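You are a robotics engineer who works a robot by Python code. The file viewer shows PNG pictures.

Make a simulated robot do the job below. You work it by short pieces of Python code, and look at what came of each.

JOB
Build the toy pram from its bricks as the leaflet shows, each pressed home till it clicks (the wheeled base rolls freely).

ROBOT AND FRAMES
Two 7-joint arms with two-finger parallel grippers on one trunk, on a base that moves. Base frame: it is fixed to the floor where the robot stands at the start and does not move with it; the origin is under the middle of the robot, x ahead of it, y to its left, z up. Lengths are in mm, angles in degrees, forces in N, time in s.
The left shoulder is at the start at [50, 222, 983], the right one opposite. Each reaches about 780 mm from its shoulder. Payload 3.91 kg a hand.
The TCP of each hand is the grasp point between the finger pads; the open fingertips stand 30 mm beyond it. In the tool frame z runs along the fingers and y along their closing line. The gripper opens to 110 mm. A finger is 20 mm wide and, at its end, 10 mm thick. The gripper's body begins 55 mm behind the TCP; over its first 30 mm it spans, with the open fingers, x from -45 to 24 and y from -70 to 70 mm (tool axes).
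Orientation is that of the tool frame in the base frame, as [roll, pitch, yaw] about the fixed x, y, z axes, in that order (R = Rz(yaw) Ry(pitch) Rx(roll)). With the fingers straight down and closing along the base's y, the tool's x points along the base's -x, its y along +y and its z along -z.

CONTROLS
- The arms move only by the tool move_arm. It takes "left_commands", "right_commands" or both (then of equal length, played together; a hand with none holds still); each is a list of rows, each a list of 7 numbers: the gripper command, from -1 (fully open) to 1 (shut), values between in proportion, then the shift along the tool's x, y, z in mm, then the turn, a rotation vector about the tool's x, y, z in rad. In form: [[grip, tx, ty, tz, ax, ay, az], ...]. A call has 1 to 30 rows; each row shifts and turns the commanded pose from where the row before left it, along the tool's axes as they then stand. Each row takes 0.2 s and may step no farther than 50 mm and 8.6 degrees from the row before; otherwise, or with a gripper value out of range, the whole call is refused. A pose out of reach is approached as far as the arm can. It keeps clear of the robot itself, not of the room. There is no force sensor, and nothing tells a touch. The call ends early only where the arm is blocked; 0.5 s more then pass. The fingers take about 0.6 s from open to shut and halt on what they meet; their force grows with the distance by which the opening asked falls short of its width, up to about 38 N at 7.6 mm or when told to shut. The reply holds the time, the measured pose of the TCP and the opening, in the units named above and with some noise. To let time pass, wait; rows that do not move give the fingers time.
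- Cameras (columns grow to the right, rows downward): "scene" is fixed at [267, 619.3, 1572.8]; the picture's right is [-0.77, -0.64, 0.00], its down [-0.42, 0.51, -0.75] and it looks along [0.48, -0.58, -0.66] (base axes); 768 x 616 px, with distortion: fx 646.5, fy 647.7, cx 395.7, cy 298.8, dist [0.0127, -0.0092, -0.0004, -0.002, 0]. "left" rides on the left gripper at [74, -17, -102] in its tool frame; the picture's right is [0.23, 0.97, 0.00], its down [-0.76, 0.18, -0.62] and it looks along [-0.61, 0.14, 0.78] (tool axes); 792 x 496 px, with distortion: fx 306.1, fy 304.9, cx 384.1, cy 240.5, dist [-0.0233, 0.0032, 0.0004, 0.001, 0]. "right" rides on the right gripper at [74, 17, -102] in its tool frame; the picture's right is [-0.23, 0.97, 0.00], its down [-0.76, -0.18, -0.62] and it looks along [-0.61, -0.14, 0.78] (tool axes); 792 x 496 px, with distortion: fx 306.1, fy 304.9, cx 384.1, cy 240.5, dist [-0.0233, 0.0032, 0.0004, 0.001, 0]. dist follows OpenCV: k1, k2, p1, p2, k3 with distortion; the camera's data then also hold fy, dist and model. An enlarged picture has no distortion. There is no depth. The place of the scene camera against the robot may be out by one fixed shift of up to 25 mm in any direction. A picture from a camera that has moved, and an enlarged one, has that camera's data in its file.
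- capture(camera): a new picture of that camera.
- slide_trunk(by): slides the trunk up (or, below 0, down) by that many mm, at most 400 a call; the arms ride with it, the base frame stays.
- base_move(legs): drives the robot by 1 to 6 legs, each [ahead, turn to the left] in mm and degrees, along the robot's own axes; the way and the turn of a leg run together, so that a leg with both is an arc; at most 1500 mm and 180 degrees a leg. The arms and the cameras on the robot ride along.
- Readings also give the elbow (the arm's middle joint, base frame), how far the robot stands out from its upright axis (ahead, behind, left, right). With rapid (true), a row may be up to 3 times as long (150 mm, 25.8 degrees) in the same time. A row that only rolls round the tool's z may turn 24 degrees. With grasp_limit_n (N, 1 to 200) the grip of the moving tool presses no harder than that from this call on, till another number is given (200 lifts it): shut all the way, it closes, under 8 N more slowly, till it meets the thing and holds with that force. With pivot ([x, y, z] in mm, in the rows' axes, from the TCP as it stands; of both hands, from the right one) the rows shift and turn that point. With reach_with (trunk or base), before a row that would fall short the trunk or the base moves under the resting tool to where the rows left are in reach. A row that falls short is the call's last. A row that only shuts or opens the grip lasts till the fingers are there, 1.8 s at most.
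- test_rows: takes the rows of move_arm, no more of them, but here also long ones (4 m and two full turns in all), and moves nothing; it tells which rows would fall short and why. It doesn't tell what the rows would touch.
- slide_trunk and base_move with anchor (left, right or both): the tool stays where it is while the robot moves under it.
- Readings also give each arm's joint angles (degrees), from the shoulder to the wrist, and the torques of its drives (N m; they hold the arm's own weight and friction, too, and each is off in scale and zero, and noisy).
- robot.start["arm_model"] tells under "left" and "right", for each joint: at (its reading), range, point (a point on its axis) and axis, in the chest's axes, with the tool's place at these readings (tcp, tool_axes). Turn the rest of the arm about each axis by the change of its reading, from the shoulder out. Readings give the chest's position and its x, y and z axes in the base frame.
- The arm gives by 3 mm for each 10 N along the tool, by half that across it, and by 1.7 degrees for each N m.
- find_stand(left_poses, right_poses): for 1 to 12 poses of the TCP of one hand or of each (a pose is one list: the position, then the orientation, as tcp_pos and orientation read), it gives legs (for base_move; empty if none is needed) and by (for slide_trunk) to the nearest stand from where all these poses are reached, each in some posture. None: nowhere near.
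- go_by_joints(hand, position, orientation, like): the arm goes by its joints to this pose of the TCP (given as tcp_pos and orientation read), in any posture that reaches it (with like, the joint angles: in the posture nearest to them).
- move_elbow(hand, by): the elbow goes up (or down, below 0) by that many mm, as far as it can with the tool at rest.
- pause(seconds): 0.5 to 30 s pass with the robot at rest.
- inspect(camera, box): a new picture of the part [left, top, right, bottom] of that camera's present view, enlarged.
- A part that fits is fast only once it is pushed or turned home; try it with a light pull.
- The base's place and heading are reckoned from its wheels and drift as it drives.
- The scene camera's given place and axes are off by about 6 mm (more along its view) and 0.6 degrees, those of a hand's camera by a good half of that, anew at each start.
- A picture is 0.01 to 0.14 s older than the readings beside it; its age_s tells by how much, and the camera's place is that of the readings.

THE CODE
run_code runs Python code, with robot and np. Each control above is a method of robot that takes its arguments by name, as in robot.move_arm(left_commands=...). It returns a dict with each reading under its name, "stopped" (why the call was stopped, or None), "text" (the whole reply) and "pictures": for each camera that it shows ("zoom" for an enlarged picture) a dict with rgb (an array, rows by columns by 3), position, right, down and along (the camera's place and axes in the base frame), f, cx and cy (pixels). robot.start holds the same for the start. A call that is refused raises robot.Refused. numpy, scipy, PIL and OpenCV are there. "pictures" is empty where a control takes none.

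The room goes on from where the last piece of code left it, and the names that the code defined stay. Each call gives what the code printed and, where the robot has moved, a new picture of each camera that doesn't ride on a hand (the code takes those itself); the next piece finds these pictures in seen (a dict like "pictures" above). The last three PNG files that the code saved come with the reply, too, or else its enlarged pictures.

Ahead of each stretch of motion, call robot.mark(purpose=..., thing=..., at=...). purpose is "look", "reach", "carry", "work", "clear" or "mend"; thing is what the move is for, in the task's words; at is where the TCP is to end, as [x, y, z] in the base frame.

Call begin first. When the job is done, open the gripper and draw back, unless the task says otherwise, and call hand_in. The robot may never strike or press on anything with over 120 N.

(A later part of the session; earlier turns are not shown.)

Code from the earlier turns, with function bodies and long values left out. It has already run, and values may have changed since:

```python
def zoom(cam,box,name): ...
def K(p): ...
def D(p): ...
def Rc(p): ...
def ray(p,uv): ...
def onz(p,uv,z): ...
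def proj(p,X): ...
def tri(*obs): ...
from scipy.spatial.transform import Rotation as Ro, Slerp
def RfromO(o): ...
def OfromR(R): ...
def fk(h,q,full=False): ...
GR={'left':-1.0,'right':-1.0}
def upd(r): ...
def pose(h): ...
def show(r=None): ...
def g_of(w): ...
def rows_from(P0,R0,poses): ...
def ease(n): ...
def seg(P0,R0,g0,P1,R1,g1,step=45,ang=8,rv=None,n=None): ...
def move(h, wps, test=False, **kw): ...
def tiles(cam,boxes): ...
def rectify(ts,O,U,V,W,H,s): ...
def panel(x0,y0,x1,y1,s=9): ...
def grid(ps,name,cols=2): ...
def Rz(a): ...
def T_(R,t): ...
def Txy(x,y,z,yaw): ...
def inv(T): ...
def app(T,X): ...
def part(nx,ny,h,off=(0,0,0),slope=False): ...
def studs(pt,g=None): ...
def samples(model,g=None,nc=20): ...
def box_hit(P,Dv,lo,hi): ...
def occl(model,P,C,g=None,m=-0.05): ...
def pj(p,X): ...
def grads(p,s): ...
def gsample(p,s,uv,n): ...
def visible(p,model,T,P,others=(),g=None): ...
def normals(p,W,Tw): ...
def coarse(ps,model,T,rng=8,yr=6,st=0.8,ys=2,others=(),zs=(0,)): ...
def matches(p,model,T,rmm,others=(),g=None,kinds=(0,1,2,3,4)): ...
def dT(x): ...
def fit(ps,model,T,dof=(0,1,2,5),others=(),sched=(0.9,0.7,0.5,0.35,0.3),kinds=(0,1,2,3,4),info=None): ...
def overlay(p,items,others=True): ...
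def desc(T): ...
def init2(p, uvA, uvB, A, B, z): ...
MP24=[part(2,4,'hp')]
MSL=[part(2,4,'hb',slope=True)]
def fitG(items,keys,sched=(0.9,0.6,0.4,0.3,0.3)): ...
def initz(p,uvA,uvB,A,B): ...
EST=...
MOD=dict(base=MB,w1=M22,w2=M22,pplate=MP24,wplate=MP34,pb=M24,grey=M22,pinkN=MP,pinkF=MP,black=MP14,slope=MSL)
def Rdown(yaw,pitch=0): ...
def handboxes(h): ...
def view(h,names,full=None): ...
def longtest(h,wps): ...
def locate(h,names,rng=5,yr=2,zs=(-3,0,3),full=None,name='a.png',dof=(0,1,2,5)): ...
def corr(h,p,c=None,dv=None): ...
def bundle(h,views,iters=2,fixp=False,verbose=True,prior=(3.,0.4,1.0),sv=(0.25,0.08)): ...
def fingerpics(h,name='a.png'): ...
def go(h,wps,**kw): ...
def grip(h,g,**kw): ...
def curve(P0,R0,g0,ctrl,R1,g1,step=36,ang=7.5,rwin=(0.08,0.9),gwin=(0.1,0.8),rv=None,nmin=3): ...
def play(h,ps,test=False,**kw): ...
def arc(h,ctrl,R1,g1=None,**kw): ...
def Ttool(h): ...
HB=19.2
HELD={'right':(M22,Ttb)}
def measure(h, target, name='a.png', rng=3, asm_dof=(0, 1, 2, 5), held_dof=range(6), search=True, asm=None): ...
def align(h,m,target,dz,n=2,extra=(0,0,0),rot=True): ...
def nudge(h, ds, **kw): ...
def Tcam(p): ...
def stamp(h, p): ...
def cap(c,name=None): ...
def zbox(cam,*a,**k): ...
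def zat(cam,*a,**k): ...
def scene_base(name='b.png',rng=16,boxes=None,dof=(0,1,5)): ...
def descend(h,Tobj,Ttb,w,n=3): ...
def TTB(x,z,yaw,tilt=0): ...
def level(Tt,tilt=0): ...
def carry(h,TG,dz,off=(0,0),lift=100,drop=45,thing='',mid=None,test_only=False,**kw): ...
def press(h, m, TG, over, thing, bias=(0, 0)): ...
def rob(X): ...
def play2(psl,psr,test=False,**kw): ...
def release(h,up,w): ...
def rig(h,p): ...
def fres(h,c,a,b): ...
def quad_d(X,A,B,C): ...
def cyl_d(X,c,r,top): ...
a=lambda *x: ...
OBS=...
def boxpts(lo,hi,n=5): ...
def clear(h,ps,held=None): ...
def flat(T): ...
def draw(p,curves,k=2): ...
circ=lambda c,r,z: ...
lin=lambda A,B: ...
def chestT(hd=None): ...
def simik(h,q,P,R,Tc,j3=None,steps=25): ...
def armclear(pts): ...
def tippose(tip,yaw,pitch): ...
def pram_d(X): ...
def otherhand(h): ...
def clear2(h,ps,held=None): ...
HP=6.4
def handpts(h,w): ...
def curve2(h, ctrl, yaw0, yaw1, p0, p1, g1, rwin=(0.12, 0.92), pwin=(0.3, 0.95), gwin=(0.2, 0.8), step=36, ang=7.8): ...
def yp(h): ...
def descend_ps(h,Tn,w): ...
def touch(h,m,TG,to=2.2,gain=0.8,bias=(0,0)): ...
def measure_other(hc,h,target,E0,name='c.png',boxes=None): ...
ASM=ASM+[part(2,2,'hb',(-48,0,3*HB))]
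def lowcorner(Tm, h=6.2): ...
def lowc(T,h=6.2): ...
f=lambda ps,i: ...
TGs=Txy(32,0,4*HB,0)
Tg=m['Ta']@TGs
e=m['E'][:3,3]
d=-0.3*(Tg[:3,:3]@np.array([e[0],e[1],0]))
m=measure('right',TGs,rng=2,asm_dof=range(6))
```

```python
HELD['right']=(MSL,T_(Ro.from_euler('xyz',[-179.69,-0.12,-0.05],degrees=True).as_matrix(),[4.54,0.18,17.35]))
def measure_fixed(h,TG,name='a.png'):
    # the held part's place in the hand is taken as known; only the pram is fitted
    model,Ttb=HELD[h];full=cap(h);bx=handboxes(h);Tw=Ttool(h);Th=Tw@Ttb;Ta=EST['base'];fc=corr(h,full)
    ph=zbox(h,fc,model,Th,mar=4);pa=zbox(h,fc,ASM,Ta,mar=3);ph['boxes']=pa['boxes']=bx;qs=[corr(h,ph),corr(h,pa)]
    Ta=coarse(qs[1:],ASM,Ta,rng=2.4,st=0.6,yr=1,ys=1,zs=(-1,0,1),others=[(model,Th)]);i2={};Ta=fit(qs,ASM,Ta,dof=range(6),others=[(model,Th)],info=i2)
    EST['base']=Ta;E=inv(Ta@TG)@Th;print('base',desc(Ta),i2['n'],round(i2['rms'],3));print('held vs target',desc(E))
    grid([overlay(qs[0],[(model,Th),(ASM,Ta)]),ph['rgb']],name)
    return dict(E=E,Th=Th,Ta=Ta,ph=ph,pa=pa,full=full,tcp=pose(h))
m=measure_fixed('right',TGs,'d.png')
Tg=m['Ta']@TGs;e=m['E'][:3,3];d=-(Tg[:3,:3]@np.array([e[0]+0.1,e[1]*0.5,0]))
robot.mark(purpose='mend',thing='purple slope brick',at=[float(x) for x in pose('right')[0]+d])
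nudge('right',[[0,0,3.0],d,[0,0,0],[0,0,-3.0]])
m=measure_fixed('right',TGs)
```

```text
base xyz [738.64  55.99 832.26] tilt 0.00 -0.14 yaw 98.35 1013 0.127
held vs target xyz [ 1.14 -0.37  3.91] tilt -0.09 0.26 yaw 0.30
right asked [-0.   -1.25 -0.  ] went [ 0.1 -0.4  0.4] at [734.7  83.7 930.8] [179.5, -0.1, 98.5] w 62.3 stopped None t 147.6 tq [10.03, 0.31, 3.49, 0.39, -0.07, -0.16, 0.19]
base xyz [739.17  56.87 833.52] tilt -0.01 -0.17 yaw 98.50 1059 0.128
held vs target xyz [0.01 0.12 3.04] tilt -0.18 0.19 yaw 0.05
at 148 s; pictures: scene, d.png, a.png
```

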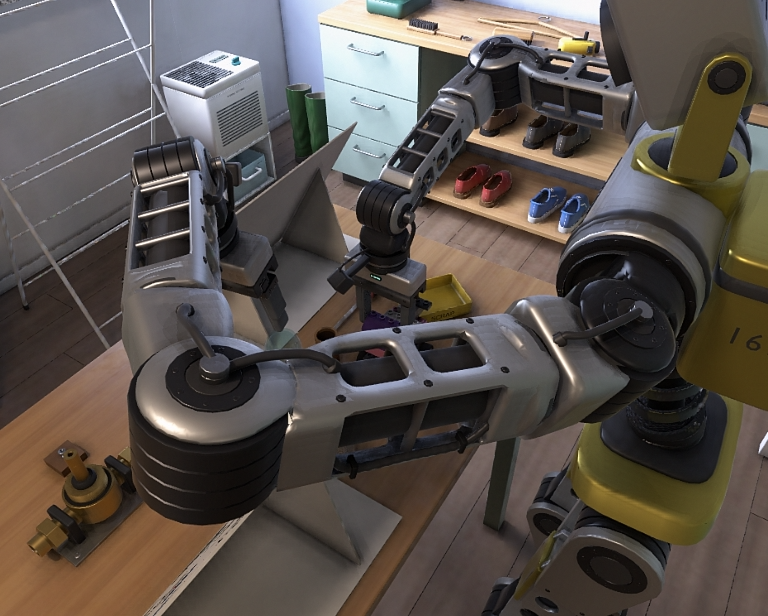

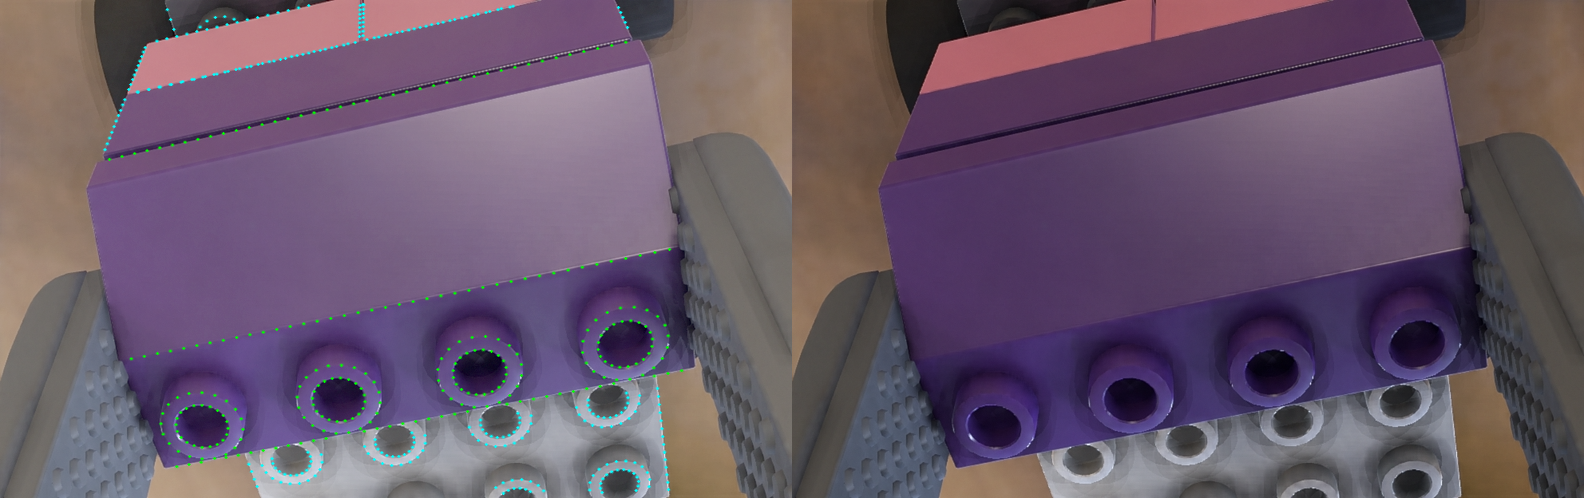

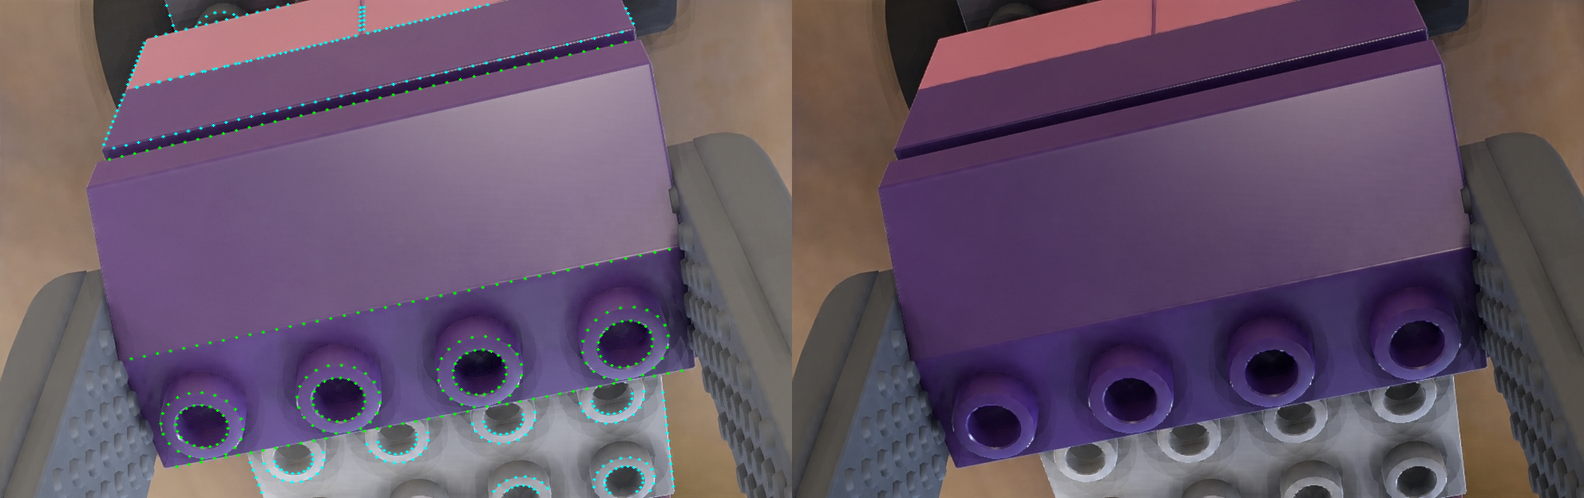

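```python
press('right',m,TGs,12.5,'purple slope brick')
EST['base']=flat(Ttool('right')@HELD['right'][1]@inv(TGs))
m=measure('right',TGs,rng=3,asm_dof=range(6))
```

```text
right asked [  0.12   0.01 -15.54] went [ 1.3  0.6 -5.2] at [736.   84.3 925.6] [179.7, -0.4, 98.5] w 62.3 stopped None t 149.0 tq [2.96, 1.05, -3.5, -1.29, -0.68, -0.14, 0.1]
held in tool xyz [ 4.72  0.23 17.02] tilt -179.45 0.49 yaw 0.15 n 272 rms 0.072
base xyz [740.16  57.42 831.7 ] tilt 0.14 0.02 yaw 98.48 n 1050 rms 0.120
held vs target xyz [0.01 0.01 0.14] tilt 0.12 -0.92 yaw -0.13
at 149 s; pictures: scene, a.png
```

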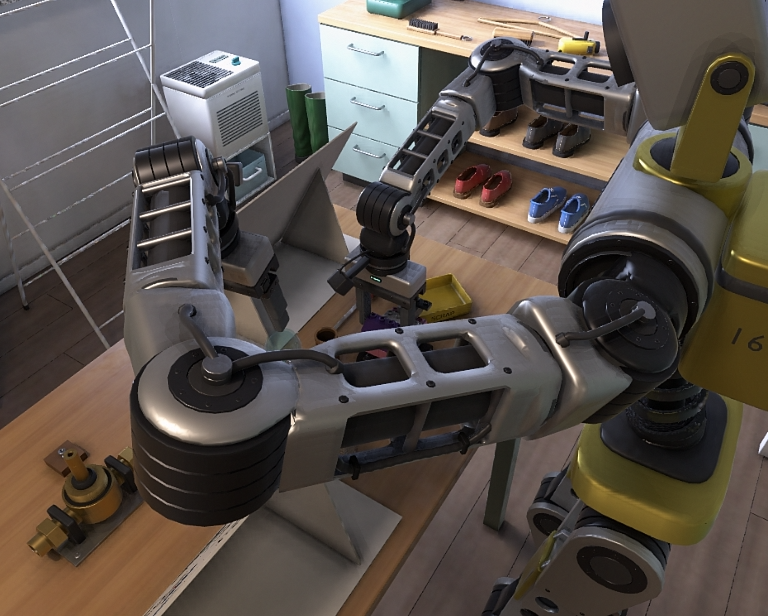

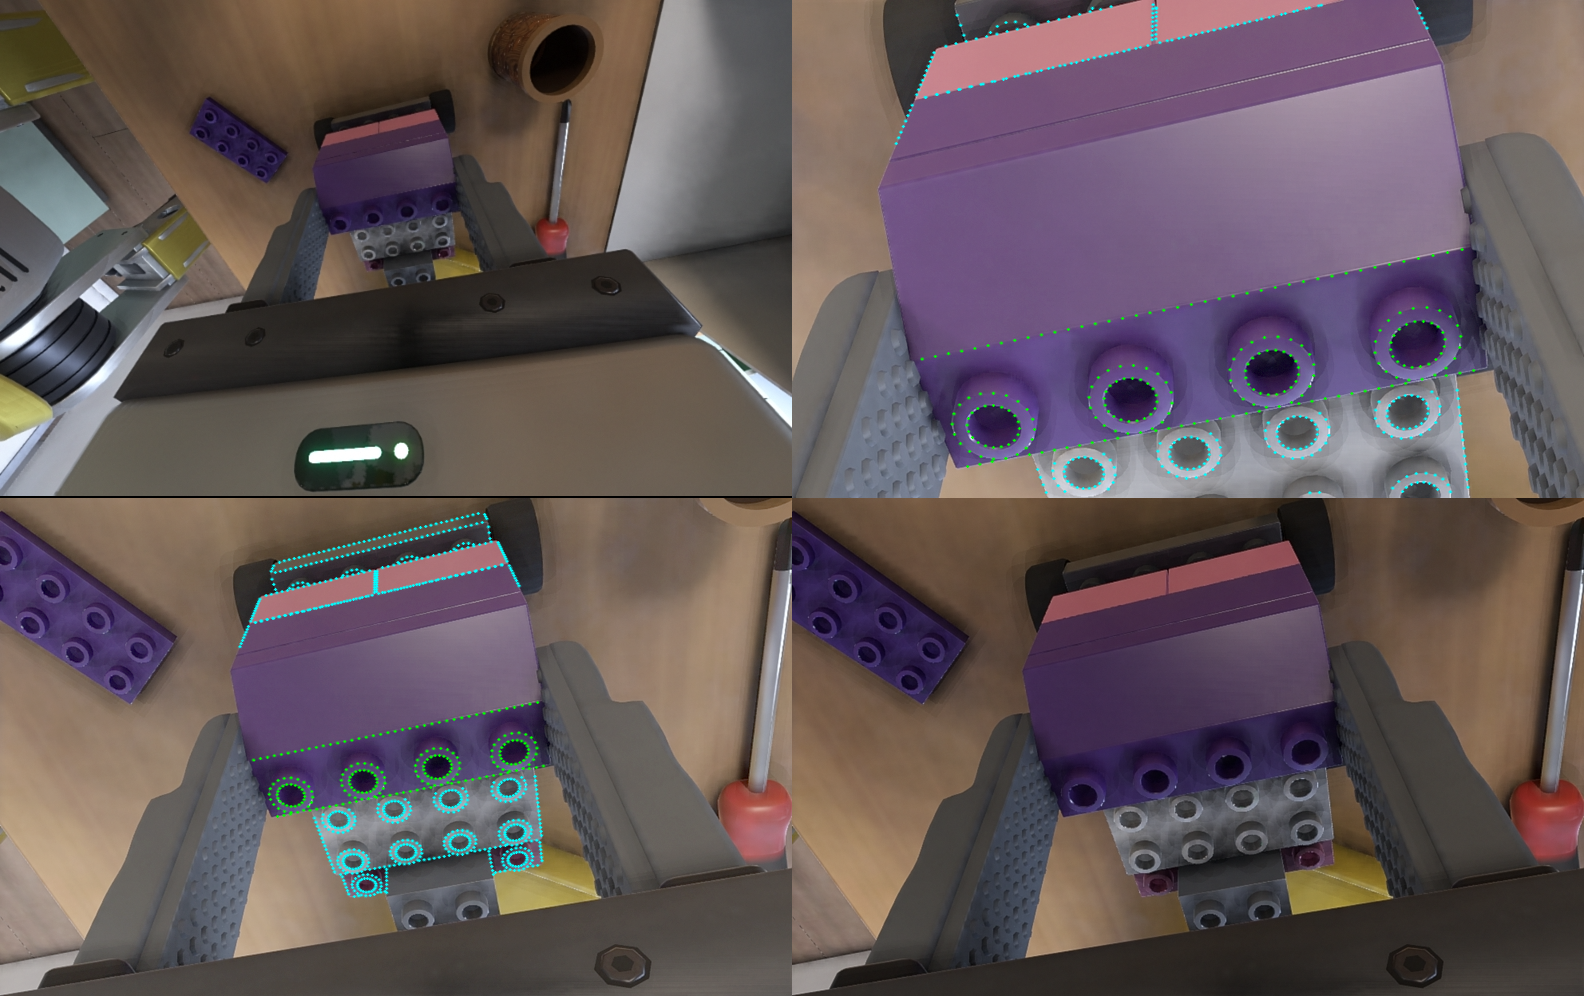

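```python
robot.mark(purpose='clear',thing='purple slope brick',at=[float(x) for x in pose('right')[0]])
release('right',12.5,82)
ASM.append(dict(MSL[0],off=np.array([32,0,4*HB])))
v=locate('right',['pplate'],rng=3,yr=1,name='d.png');print(desc(v['T']['pplate']))
EST['pplate']=v['T']['pplate']
for x in (-8,-6):
  for tilt in (0,-6,-10,-14):
    Tq=EST['pplate']@inv(TTB(x,24.6,0,tilt=tilt));X=app(Tq,handpts('right',80));d=OBS['pram'](X);i=d.argmin()
    print(x,tilt,desc(Tq),'pram gap',d.min().round(1),handpts('right',80)[i].round(),lowcorner(TTB(x,24.6,0,tilt=tilt)))
```

```text
right released [733.8, 82.5, 926.4] 82.3 None
pplate xyz [623.36  83.45 807.74] tilt 0.00 0.00 yaw 44.62 n 482 rms 0.075
xyz [623.36  83.45 807.74] tilt 0.00 0.00 yaw 44.62
-8 0 xyz [629.05  89.07 832.34] tilt 180.00 0.00 yaw 44.62 pram gap 11.9 [11. 59.  8.] (np.float64(0.8000000000000016), array([18.,  0.]))
-8 -6 xyz [626.82  86.87 832.18] tilt 180.00 -6.00 yaw 44.62 pram gap 13.8 [11. 59.  8.] (np.float64(-0.24528463267653233), array([-1.95,  0.  ]))
-8 -10 xyz [625.35  85.41 831.89] tilt -180.00 -10.00 yaw 44.62 pram gap 15.1 [11. 59.  8.] (np.float64(-0.9364817766692992), array([-1.85,  0.  ]))
-8 -14 xyz [623.89  83.97 831.45] tilt 180.00 -14.00 yaw 44.62 pram gap 16.5 [11. 59.  8.] (np.float64(-1.6192189559966748), array([-1.7,  0. ]))
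-6 0 xyz [627.63  87.66 832.34] tilt 180.00 0.00 yaw 44.62 pram gap 13.5 [11. 59.  8.] (np.float64(0.8000000000000016), array([16.,  0.]))
-6 -6 xyz [625.4   85.46 832.18] tilt 180.00 -6.00 yaw 44.62 pram gap 15.4 [11. 59.  8.] (np.float64(-0.24528463267653233), array([-3.95,  0.  ]))
-6 -10 xyz [623.92  84.   831.89] tilt -180.00 -10.00 yaw 44.62 pram gap 16.8 [11. 59.  8.] (np.float64(-0.9364817766692992), array([-3.85,  0.  ]))
-6 -14 xyz [622.46  82.57 831.45] tilt 180.00 -14.00 yaw 44.62 pram gap 18.1 [11. 59.  8.] (np.float64(-1.6192189559966748), array([-3.7,  0. ]))
at 150 s; pictures: scene, d.png
```

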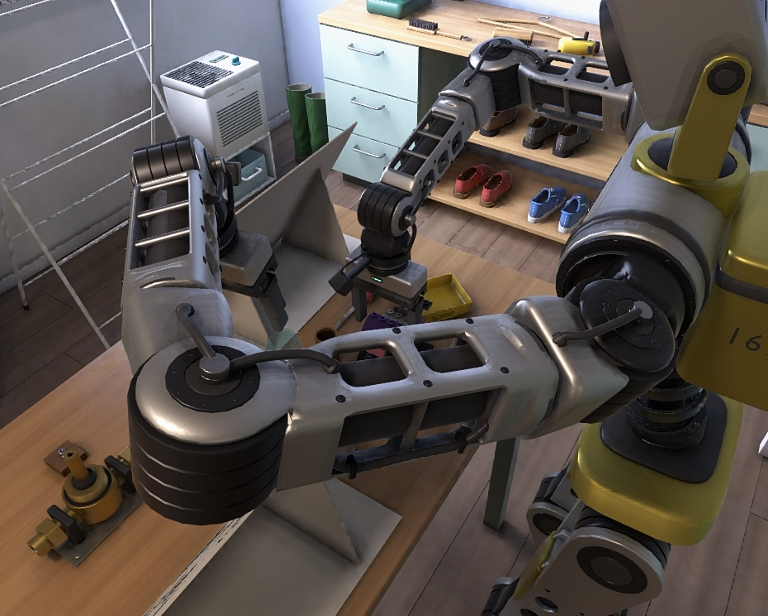

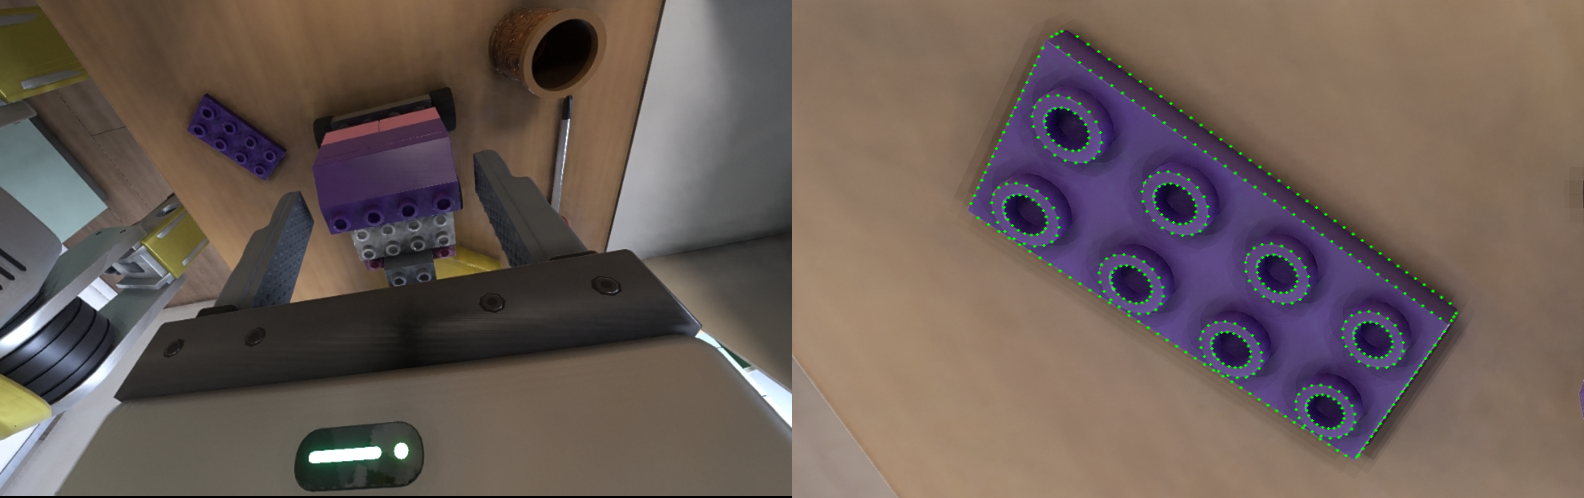

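```python
TtbP=TTB(-7.5,24.6,0);Tq=EST['pplate']@inv(TtbP);P0=pose('right')[0];Ph=Tq[:3,3]+[-3,-1,26]
ps=arc('right',[P0+[0,0,75],P0+[-50,0,75],Ph+[-22,0,150],Ph+[-8,0,50],Ph],Tq[:3,:3],g_of(77),rwin=(0.15,0.8),gwin=(0.3,0.7))
def dense(h,ps,k=4):
    out=[];P,R=pose(h);g=GR[h]
    for Pn,Rn,gn in ps:
        rv=Ro.from_matrix(R.T@Rn).as_rotvec()
        out+=[(P+(Pn-P)*s,R@Ro.from_rotvec(rv*s).as_matrix(),g+(gn-g)*s) for s in np.arange(1,k+1)/k];P,R,g=Pn,Rn,gn
    return out
for P,R,g in ps: print(P.round(),OfromR(R)[2].round(),OBS['pram'](handpts('right',(1-g)*55)@R.T+P).min().round(1))
dd=[OBS['pram'](handpts('right',(1-g)*55)@R.T+P).min().round() for P,R,g in dense('right',ps)];print(dd)
clear2('right',ps);t=play('right',ps,test=True);print(t)
if 'every' in t[0] and min(dd[6:])>=12 and min(dd)>=7:
    robot.mark(purpose='reach',thing='purple 2x4 plate',at=[float(x) for x in Tq[:3,3]])
    play('right',ps)
    v=locate('right',['pplate'],rng=5,yr=2);Tm=inv(Ttool('right'))@v['T']['pplate'];print(desc(Tm))
```

```text
[732.  83. 944.] 99.0 5.6
[722.  83. 970.] 96.0 28.1
[706.  83. 984.] 89.0 41.3
[685.  84. 989.] 82.0 46.3
[664.  85. 986.] 75.0 43.3
[646.  86. 975.] 68.0 33.9
[633.  86. 959.] 62.0 28.9
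[625.  87. 940.] 55.0 34.1
[622.  87. 919.] 48.0 36.6
[622.  88. 891.] 45.0 37.4
[624.  88. 868.] 45.0 22.5
[626.  88. 858.] 45.0 19.0
[np.float64(6.0), np.float64(6.0), np.float64(5.0), np.float64(6.0), np.float64(9.0), np.float64(15.0), np.float64(22.0), np.float64(28.0), np.float64(31.0), np.float64(35.0), np.float64(38.0), np.float64(41.0), np.float64(43.0), np.float64(44.0), np.float64(45.0), np.float64(46.0), np.float64(46.0), np.float64(45.0), np.float64(44.0), np.float64(43.0), np.float64(41.0), np.float64(38.0), np.float64(36.0), np.float64(34.0), np.float64(31.0), np.float64(29.0), np.float64(29.0), np.float64(29.0), np.float64(29.0), np.float64(30.0), np.float64(32.0), np.float64(34.0), np.float64(33.0), np.float64(33.0), np.float64(35.0), np.float64(37.0), np.float64(37.0), np.float64(38.0), np.float64(38.0), np.float64(37.0), np.float64(33.0), np.float64(29.0), np.float64(26.0), np.float64(23.0), np.float64(21.0), np.float64(20.0), np.float64(19.0), np.float64(19.0)]
clearance {'dome': 86, 'brown': 66, 'pram': 5}
to other hand 96
('every row is in reach', 12)
at 150 s; pictures: scene
```

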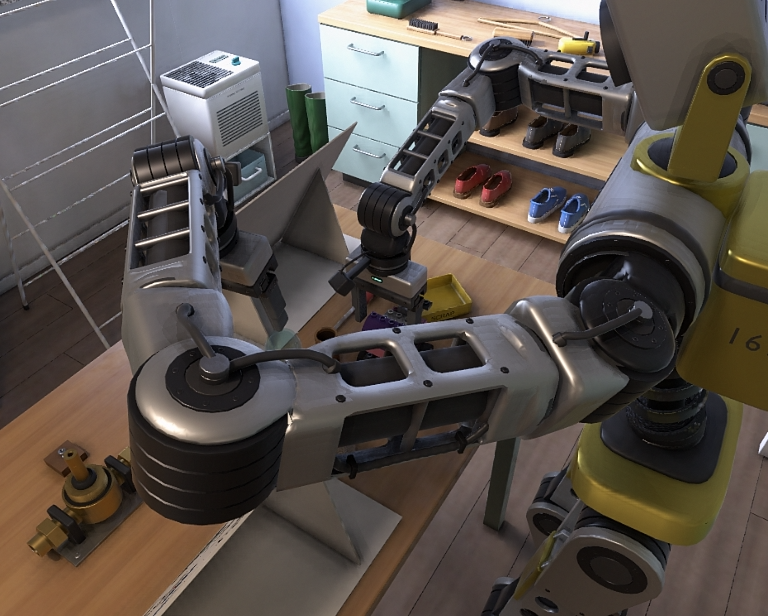

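```python
MOD['asm']=ASM;EST['asm']=flat(EST['base'])
v=locate('right',['asm'],rng=4,yr=1,zs=(-1,0,1),name='d.png');EST['base']=v['T']['asm']
ps=arc('right',[P0+[0,0,60],P0+[0,0,75],P0+[-60,0,70],Ph+[-22,0,150],Ph+[-8,0,50],Ph],Tq[:3,:3],g_of(77),rwin=(0.15,0.8),gwin=(0.3,0.7))
dd=[int(OBS['pram'](handpts('right',(1-g)*55)@R.T+P).min().round()) for P,R,g in dense('right',ps)];print(dd)
t=play('right',ps,test=True);print(t)
if 'every' in t[0] and min(dd[6:])>=12 and min(dd)>=7:
    robot.mark(purpose='reach',thing='purple 2x4 plate',at=[float(x) for x in Tq[:3,3]])
    play('right',ps)
    v=locate('right',['pplate'],rng=5,yr=2);Tm=inv(Ttool('right'))@v['T']['pplate'];print(desc(Tm))
```

```text
asm xyz [738.52  56.72 833.16] tilt 0.00 0.00 yaw 98.63 n 1090 rms 0.178
[8, 8, 8, 8, 10, 16, 22, 29, 33, 36, 40, 43, 44, 45, 46, 47, 46, 45, 44, 43, 41, 38, 36, 33, 30, 27, 26, 26, 26, 27, 29, 32, 31, 31, 33, 35, 35, 36, 36, 35, 31, 27, 24, 20, 19, 18, 17, 17]
('every row is in reach', 12)
right at [627.7  89.4 857.7] err [ 2.    1.68 -0.64] rot err [-0.35  0.21 -0.12] w 77.5 t 153.0 q [77.4, 7.1, -115.6, 107.3, -110.9, 69.0, 72.4] elb [732.6, -154.2, 1158.5] chest z 1233.2
pplate xyz [624.86  84.12 806.3 ] tilt 0.00 0.00 yaw 44.41 n 486 rms 0.061
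xyz [-5.37  1.68 51.44] tilt -179.90 0.40 yaw 0.09
at 153 s; pictures: scene, d.png, a.png
```

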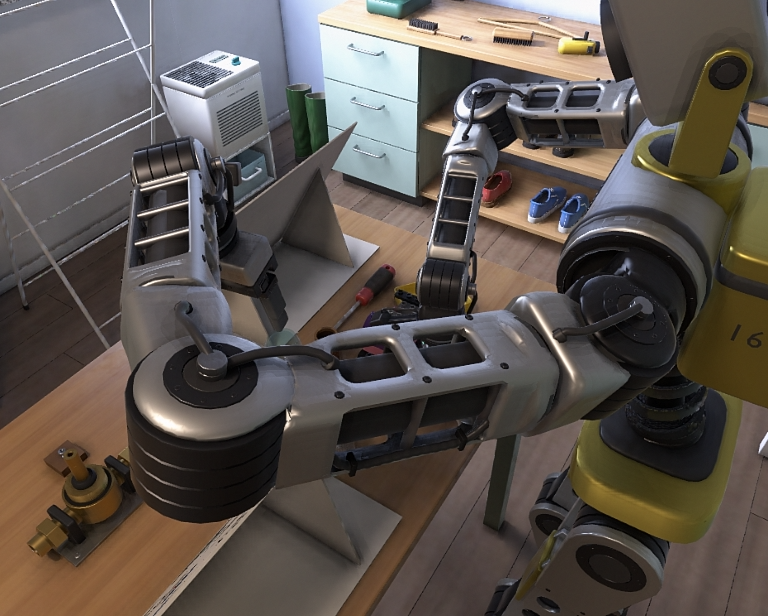

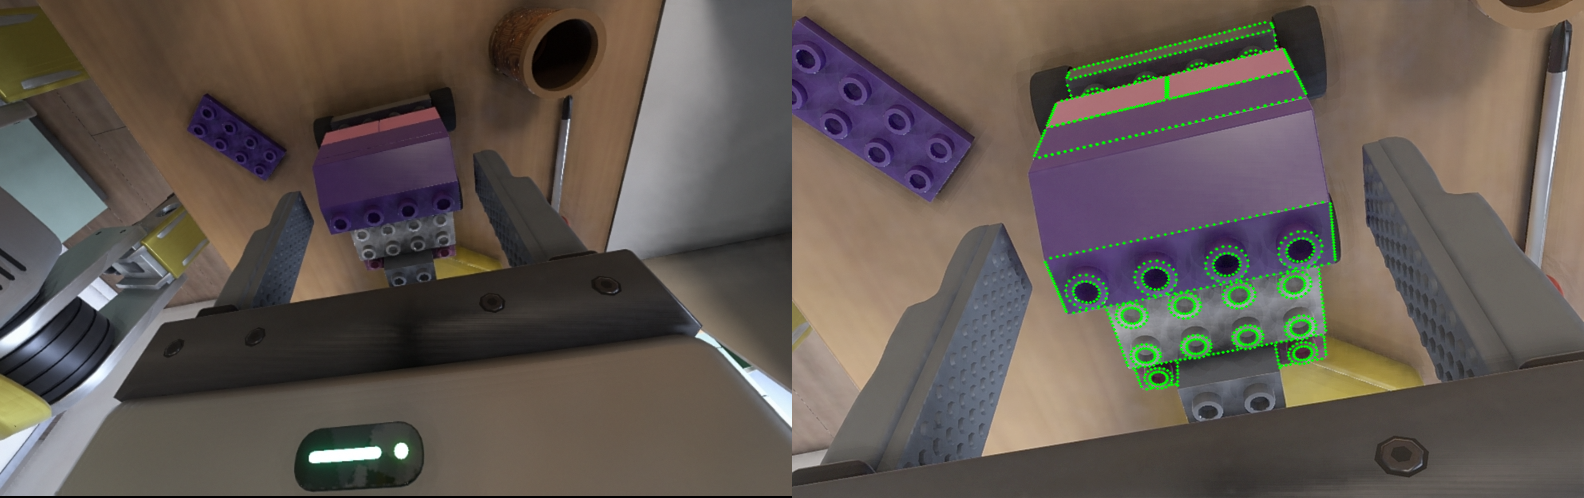

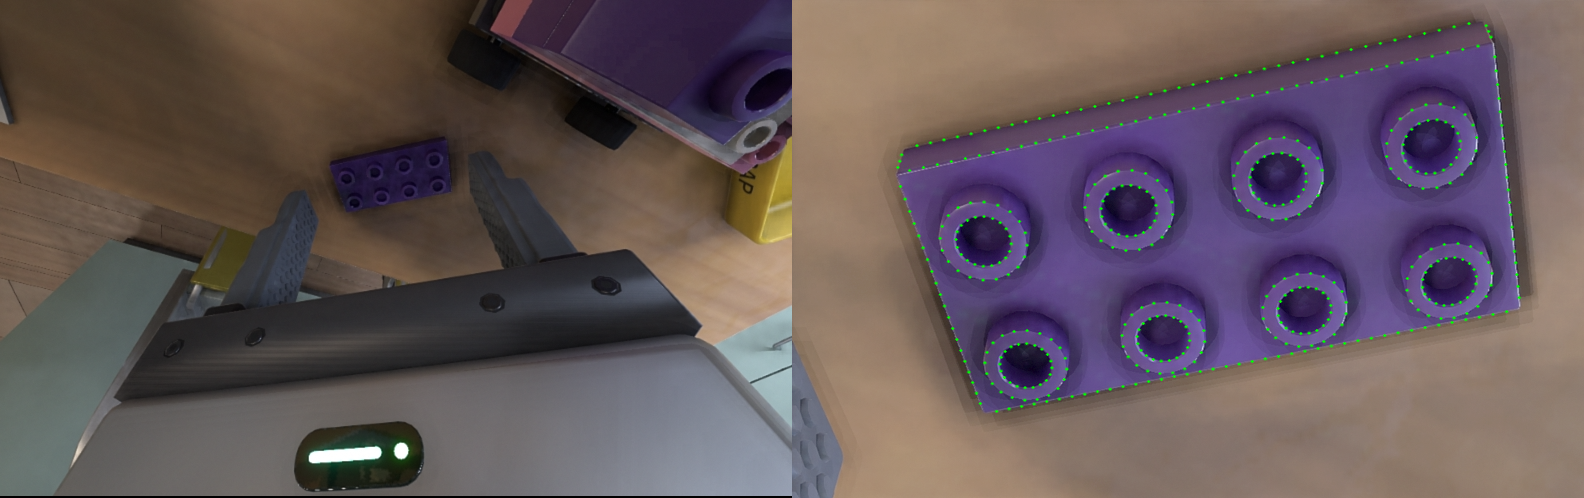

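```python
EST['pplate']=v['T']['pplate'];TtbP=TTB(-7.0,24.6,0);Tq=EST['pplate']@inv(TtbP)
Eb=EST['base'].copy();EST['asm']=Eb;va=locate('right',['asm'],rng=3,yr=1,zs=(-2,0,2),name='d.png')
H=handpts('right',75);ok=True
for Tb in (Eb,va['T'].get('asm',Eb)):
    EST['base']=Tb;d=OBS['pram'](app(Tq,H));body=app(Tq,boxpts((-45,-71,-105),(25,71,-55),30))
    g_=[d[H[:,2]>-54].min().round(1),OBS['pram'](body).min().round(1),d[H[:,0]>40].min().round(1)];print('finger, body, camera',g_);ok&=min(g_)>8
EST['base']=Eb
if ok:
    descend('right',EST['pplate'],TtbP,74)
    v=locate('right',['pplate'],rng=3,yr=1,zs=(-1,0,1));Tm=inv(Ttool('right'))@v['T']['pplate'];print(desc(Tm),lowcorner(Tm))
```

```text
asm xyz [739.11  57.88 832.04] tilt 0.00 0.00 yaw 99.96 n 489 rms 0.309
finger, body, camera [np.float64(11.0), np.float64(9.6), np.float64(19.1)]
finger, body, camera [np.float64(11.6), np.float64(10.6), np.float64(18.8)]
right at [629.2  88.3 831.8] err [-0.66 -0.72  0.9 ] rot err [-0.07 -0.21 -0.41] w 74.6 t 154.4 q [75.1, 6.8, -117.2, 104.9, -113.7, 67.3, 72.5] elb [728.3, -155.5, 1142.4] chest z 1224.8
pplate xyz [624.87  83.64 807.32] tilt 0.00 0.00 yaw 44.32 n 475 rms 0.066
xyz [-6.39  0.26 24.47] tilt -179.80 -0.10 yaw -0.32 (np.float64(0.6642199761204468), array([-3.6 ,  0.26]))
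at 154 s; pictures: scene, d.png, a.png
```

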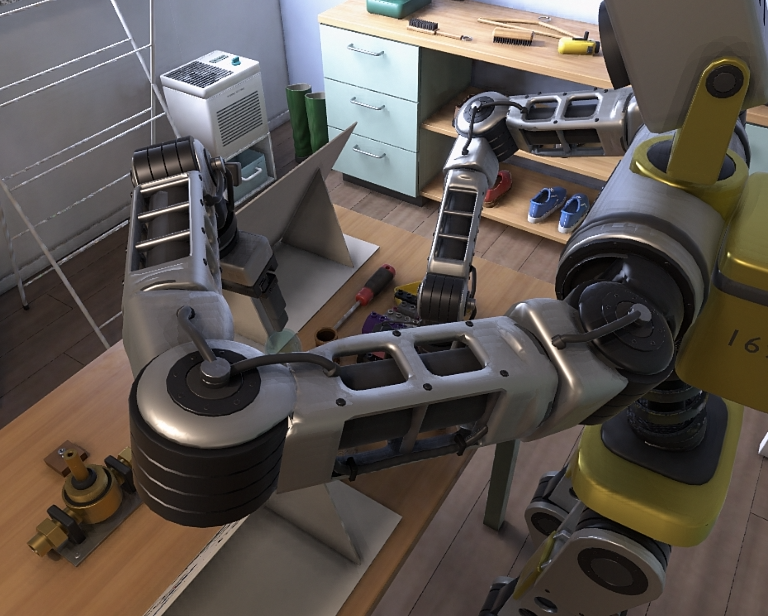

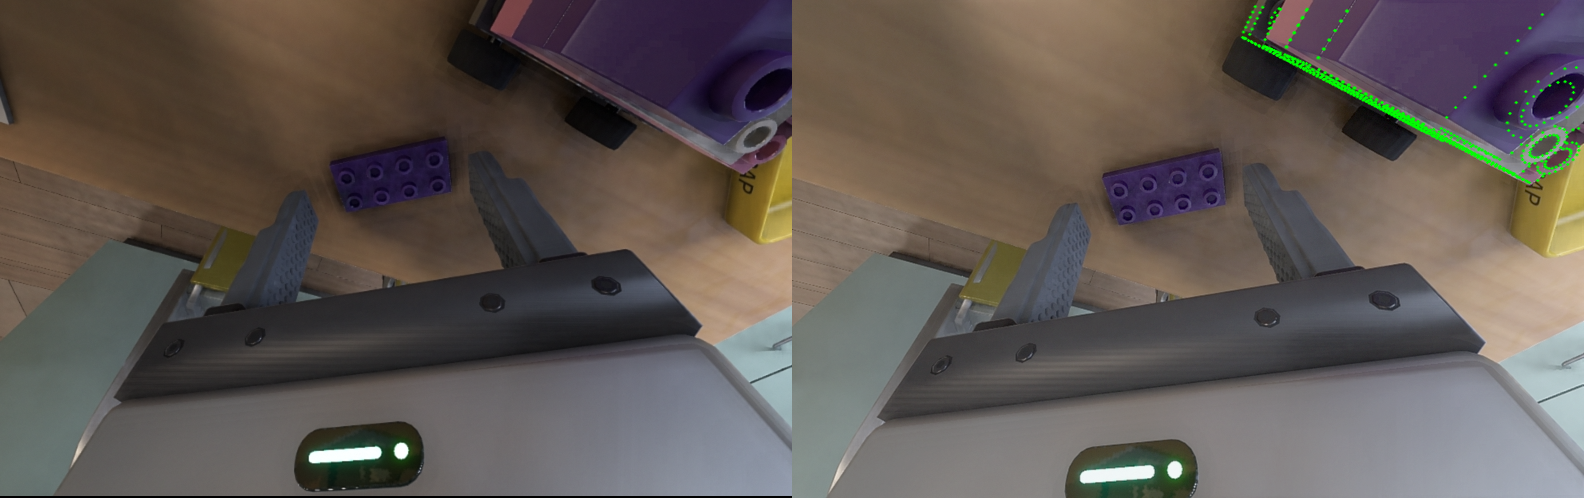

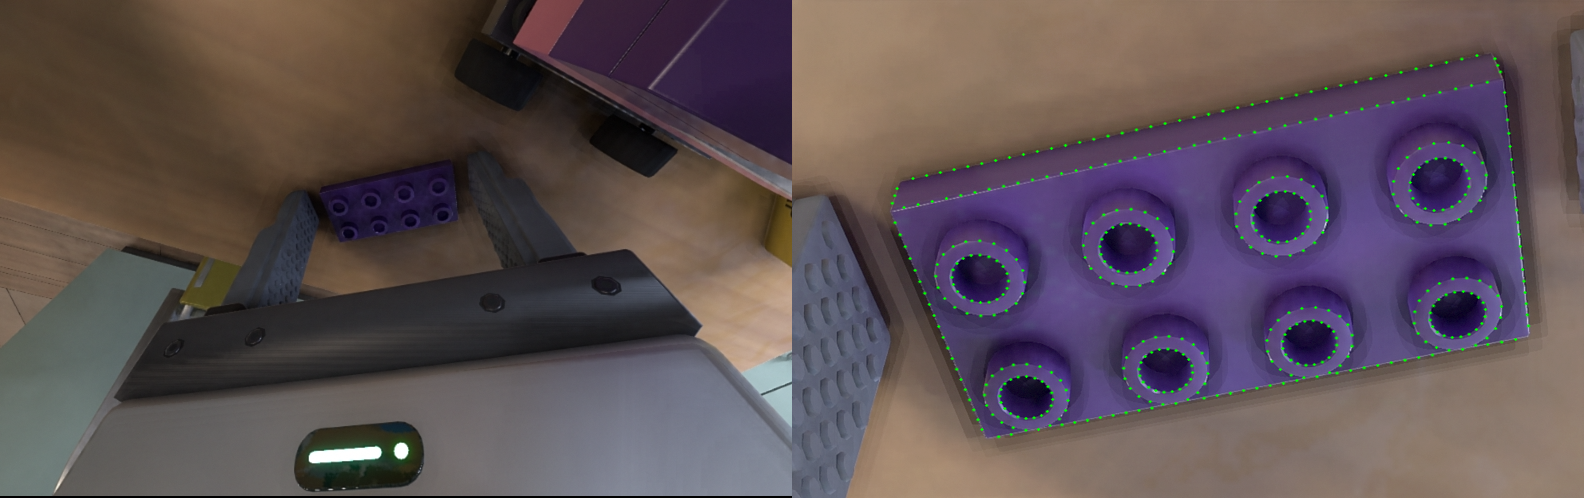

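```python
grip('right',1.0)
EST['pplate']=v['T']['pplate'];v=locate('right',['pplate'],rng=2,yr=1,zs=(0,));Tm=inv(Ttool('right'))@v['T']['pplate'];print(desc(Tm),lowcorner(Tm))
HELD['right']=(MP24,Tm);TGp=Txy(16,0,4*HB+HP,0)
Tt=EST['base']@Txy(0,0,16,0)@TGp@inv(Tm);P0=pose('right')[0];Pt=Tt[:3,3]
ps=arc('right',[P0+[-12,0,60],P0+[-20,0,170],Pt+[-50,0,50],Pt+[0,0,35],Pt],Tt[:3,:3],rwin=(0.25,0.9))
pl_pts=app(Tm,boxpts((-16,-32,-6.2),(16,32,0),6));HH=np.vstack([handpts('right',62),pl_pts])
dd=[int(OBS['pram'](HH@R.T+P).min().round()) for P,R,g in dense('right',ps)];print(dd)
print(np.array([np.r_[p[0],OfromR(p[1])] for p in ps]).round());t=play('right',ps,test=True);print(t);clear2('right',ps,(MP24,Tm,62))
```

```text
right grip 62.9 [629.2, 88.3, 831.7] None
pplate xyz [624.85  83.55 807.2 ] tilt 0.00 0.00 yaw 44.74 n 437 rms 0.074
xyz [-6.48  0.21 24.49] tilt -179.70 -0.10 yaw -0.24 (np.float64(0.6817384556688006), array([-3.51,  0.2 ]))
[14, 16, 16, 17, 17, 19, 24, 30, 35, 37, 36, 36, 34, 32, 30, 29, 29, 29, 29, 27, 25, 24, 24, 26, 27, 29, 32, 36, 37, 39, 41, 43, 43, 43, 43, 44, 42, 40, 39, 37, 33, 29, 25, 22, 19, 17, 14, 12]
[[626.  88. 850. 180.  -0.  45.]
 [623.  88. 882. 180.  -0.  45.]
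 [624.  88. 908. 180.  -0.  49.]
 [628.  87. 928. 180.  -0.  56.]
 [635.  86. 948. 180.  -0.  63.]
 [645.  85. 966. 180.  -0.  69.]
 [661.  83. 980. 180.  -0.  76.]
 [680.  82. 988. 180.  -0.  83.]
 [701.  80. 989. 180.  -0.  90.]
 [720.  79. 982. 180.  -0.  97.]
 [733.  79. 967. 180.  -0.  98.]
 [735.  79. 957. 180.  -0.  98.]]
('every row is in reach', 12)
clearance {'brown': 81, 'pram': 12}
to other hand 99
at 155 s; pictures: scene, a.png
```

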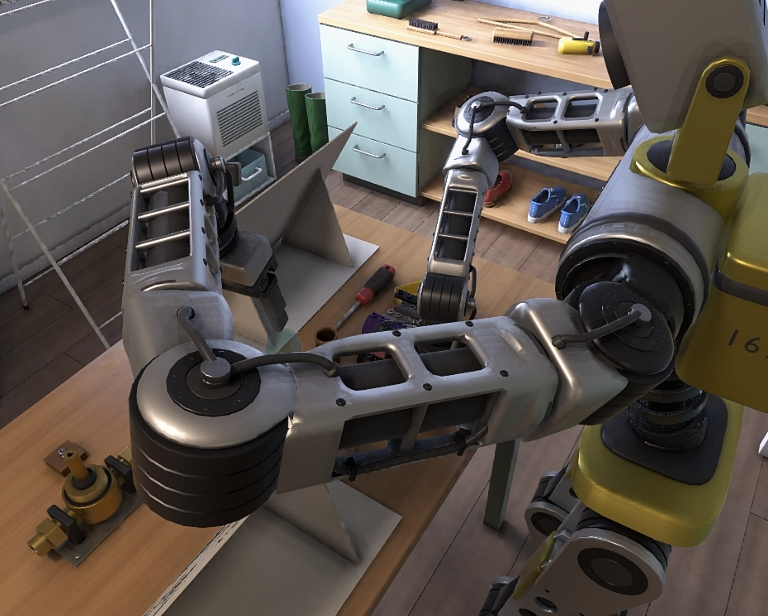

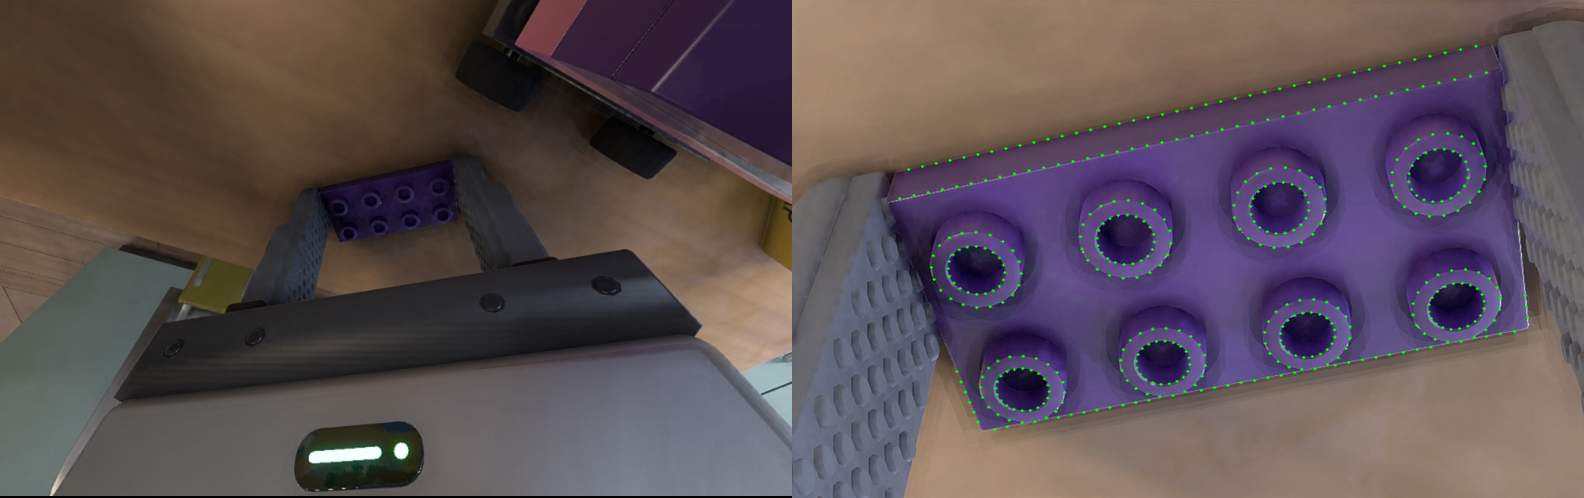

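```python
robot.mark(purpose='carry',thing='purple 2x4 plate',at=[float(x) for x in Pt-[0,0,16]])
play('right',ps)
m=measure('right',TGp,rng=5)
m=measure('right',TGp,search=False,asm_dof=range(6))
```

```text
right at [733.9  76.1 956. ] err [-0.95 -2.76 -0.86] rot err [ 0.23 -0.17 -0.09] w 62.9 t 158.0 q [90.2, 16.5, -106.0, 102.3, -93.9, 74.1, -1.8] elb [742.8, -199.4, 1222.9] chest z 1228.5
held in tool xyz [-6.5   0.19 24.53] tilt -179.84 -0.17 yaw -0.29 n 438 rms 0.066
base xyz [738.46  55.13 832.71] tilt 0.00 0.00 yaw 98.65 n 895 rms 0.156
held vs target xyz [-0.96  0.98 15.53] tilt -0.34 -0.13 yaw -0.07
held in tool xyz [-6.5   0.19 24.52] tilt -179.84 -0.17 yaw -0.29 n 437 rms 0.066
base xyz [738.31  55.34 832.76] tilt 0.12 -0.30 yaw 98.63 n 889 rms 0.130
held vs target xyz [-0.68  1.08 15.4 ] tilt -0.46 0.17 yaw -0.05
at 158 s; pictures: scene, a.png
```

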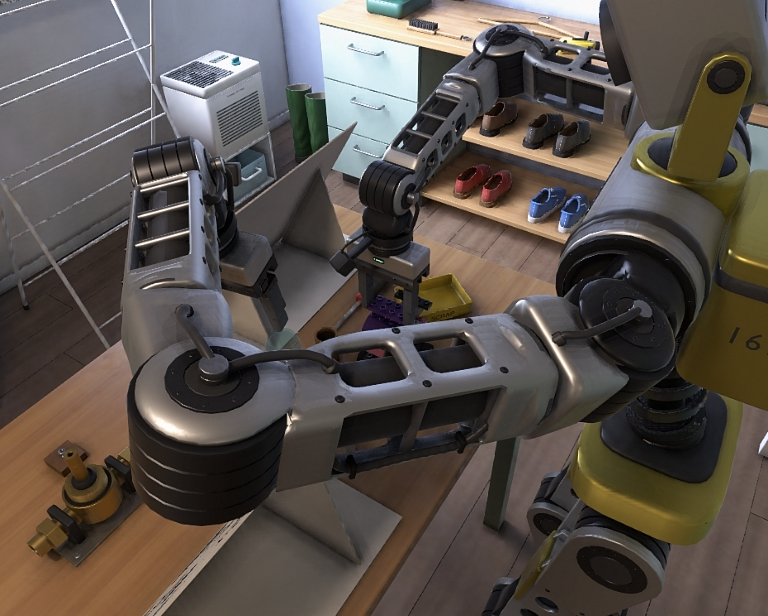

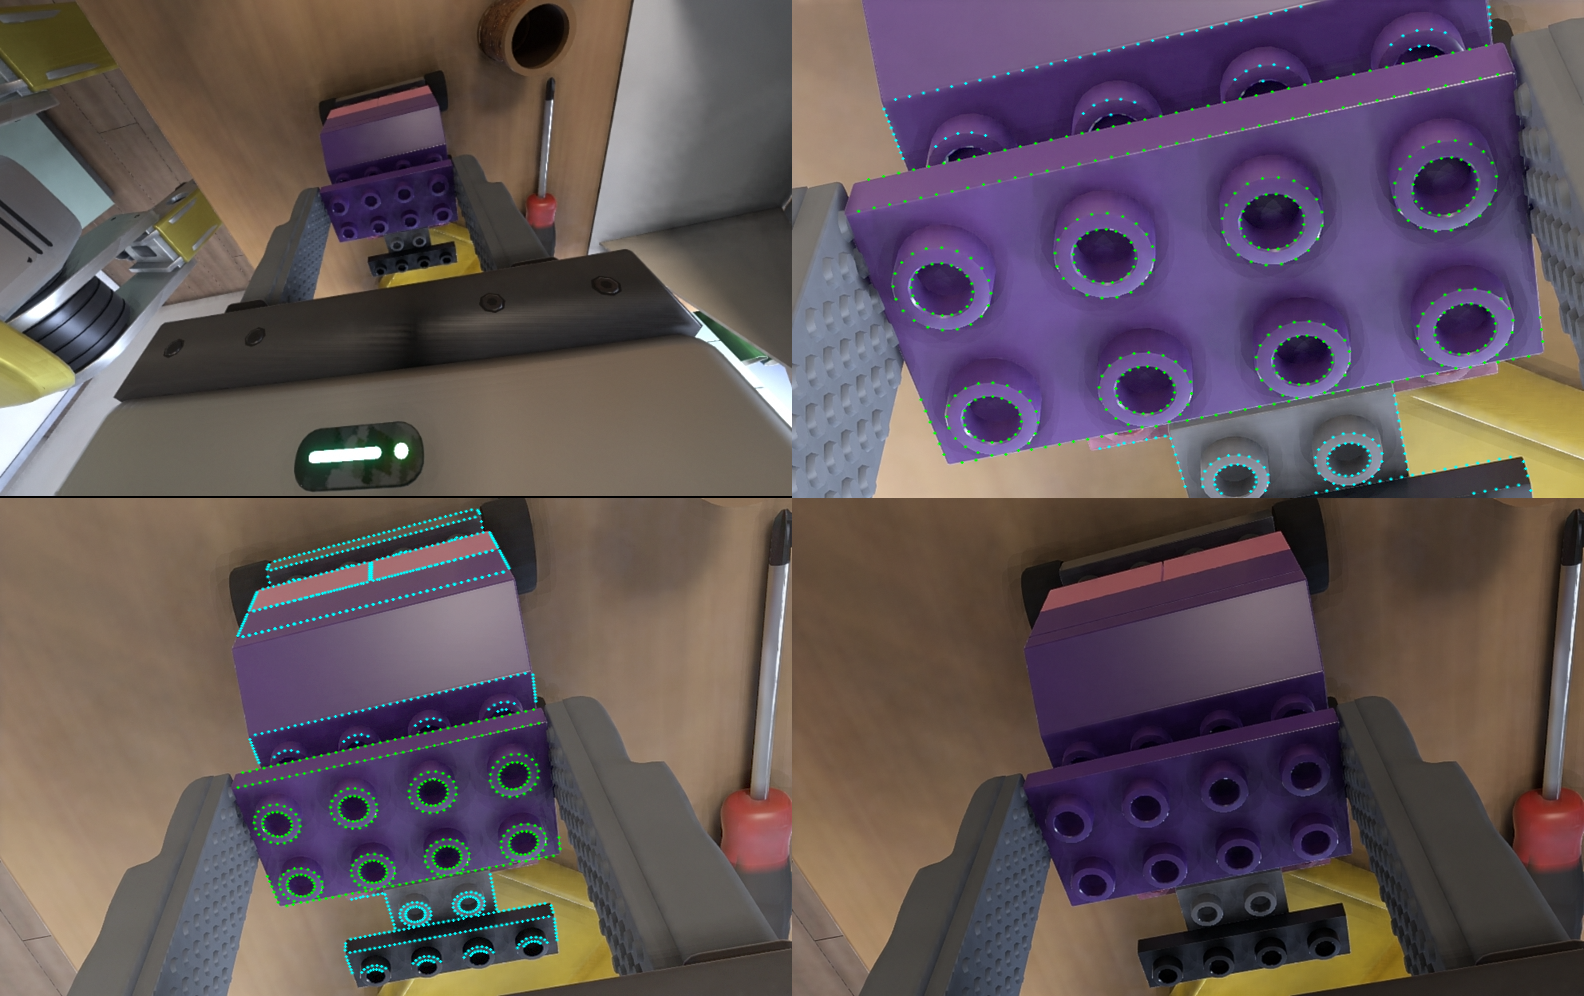

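```python
import os,glob
fs=sorted(glob.glob('*.png'),key=os.path.getmtime);print(os.getcwd(),len(fs),[f for f in fs if 'zoom' not in f][:60])
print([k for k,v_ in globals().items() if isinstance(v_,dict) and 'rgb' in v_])
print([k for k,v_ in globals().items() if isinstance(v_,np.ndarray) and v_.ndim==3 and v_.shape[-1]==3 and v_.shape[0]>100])
```

```text
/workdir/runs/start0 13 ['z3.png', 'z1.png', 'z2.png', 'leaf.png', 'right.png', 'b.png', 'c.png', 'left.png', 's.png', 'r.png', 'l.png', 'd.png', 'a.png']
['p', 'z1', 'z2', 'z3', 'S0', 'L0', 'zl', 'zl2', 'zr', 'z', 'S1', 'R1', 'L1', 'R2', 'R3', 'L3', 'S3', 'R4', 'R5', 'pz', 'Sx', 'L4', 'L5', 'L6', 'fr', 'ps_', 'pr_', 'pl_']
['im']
at 158 s; pictures: none, as the robot has not moved
```

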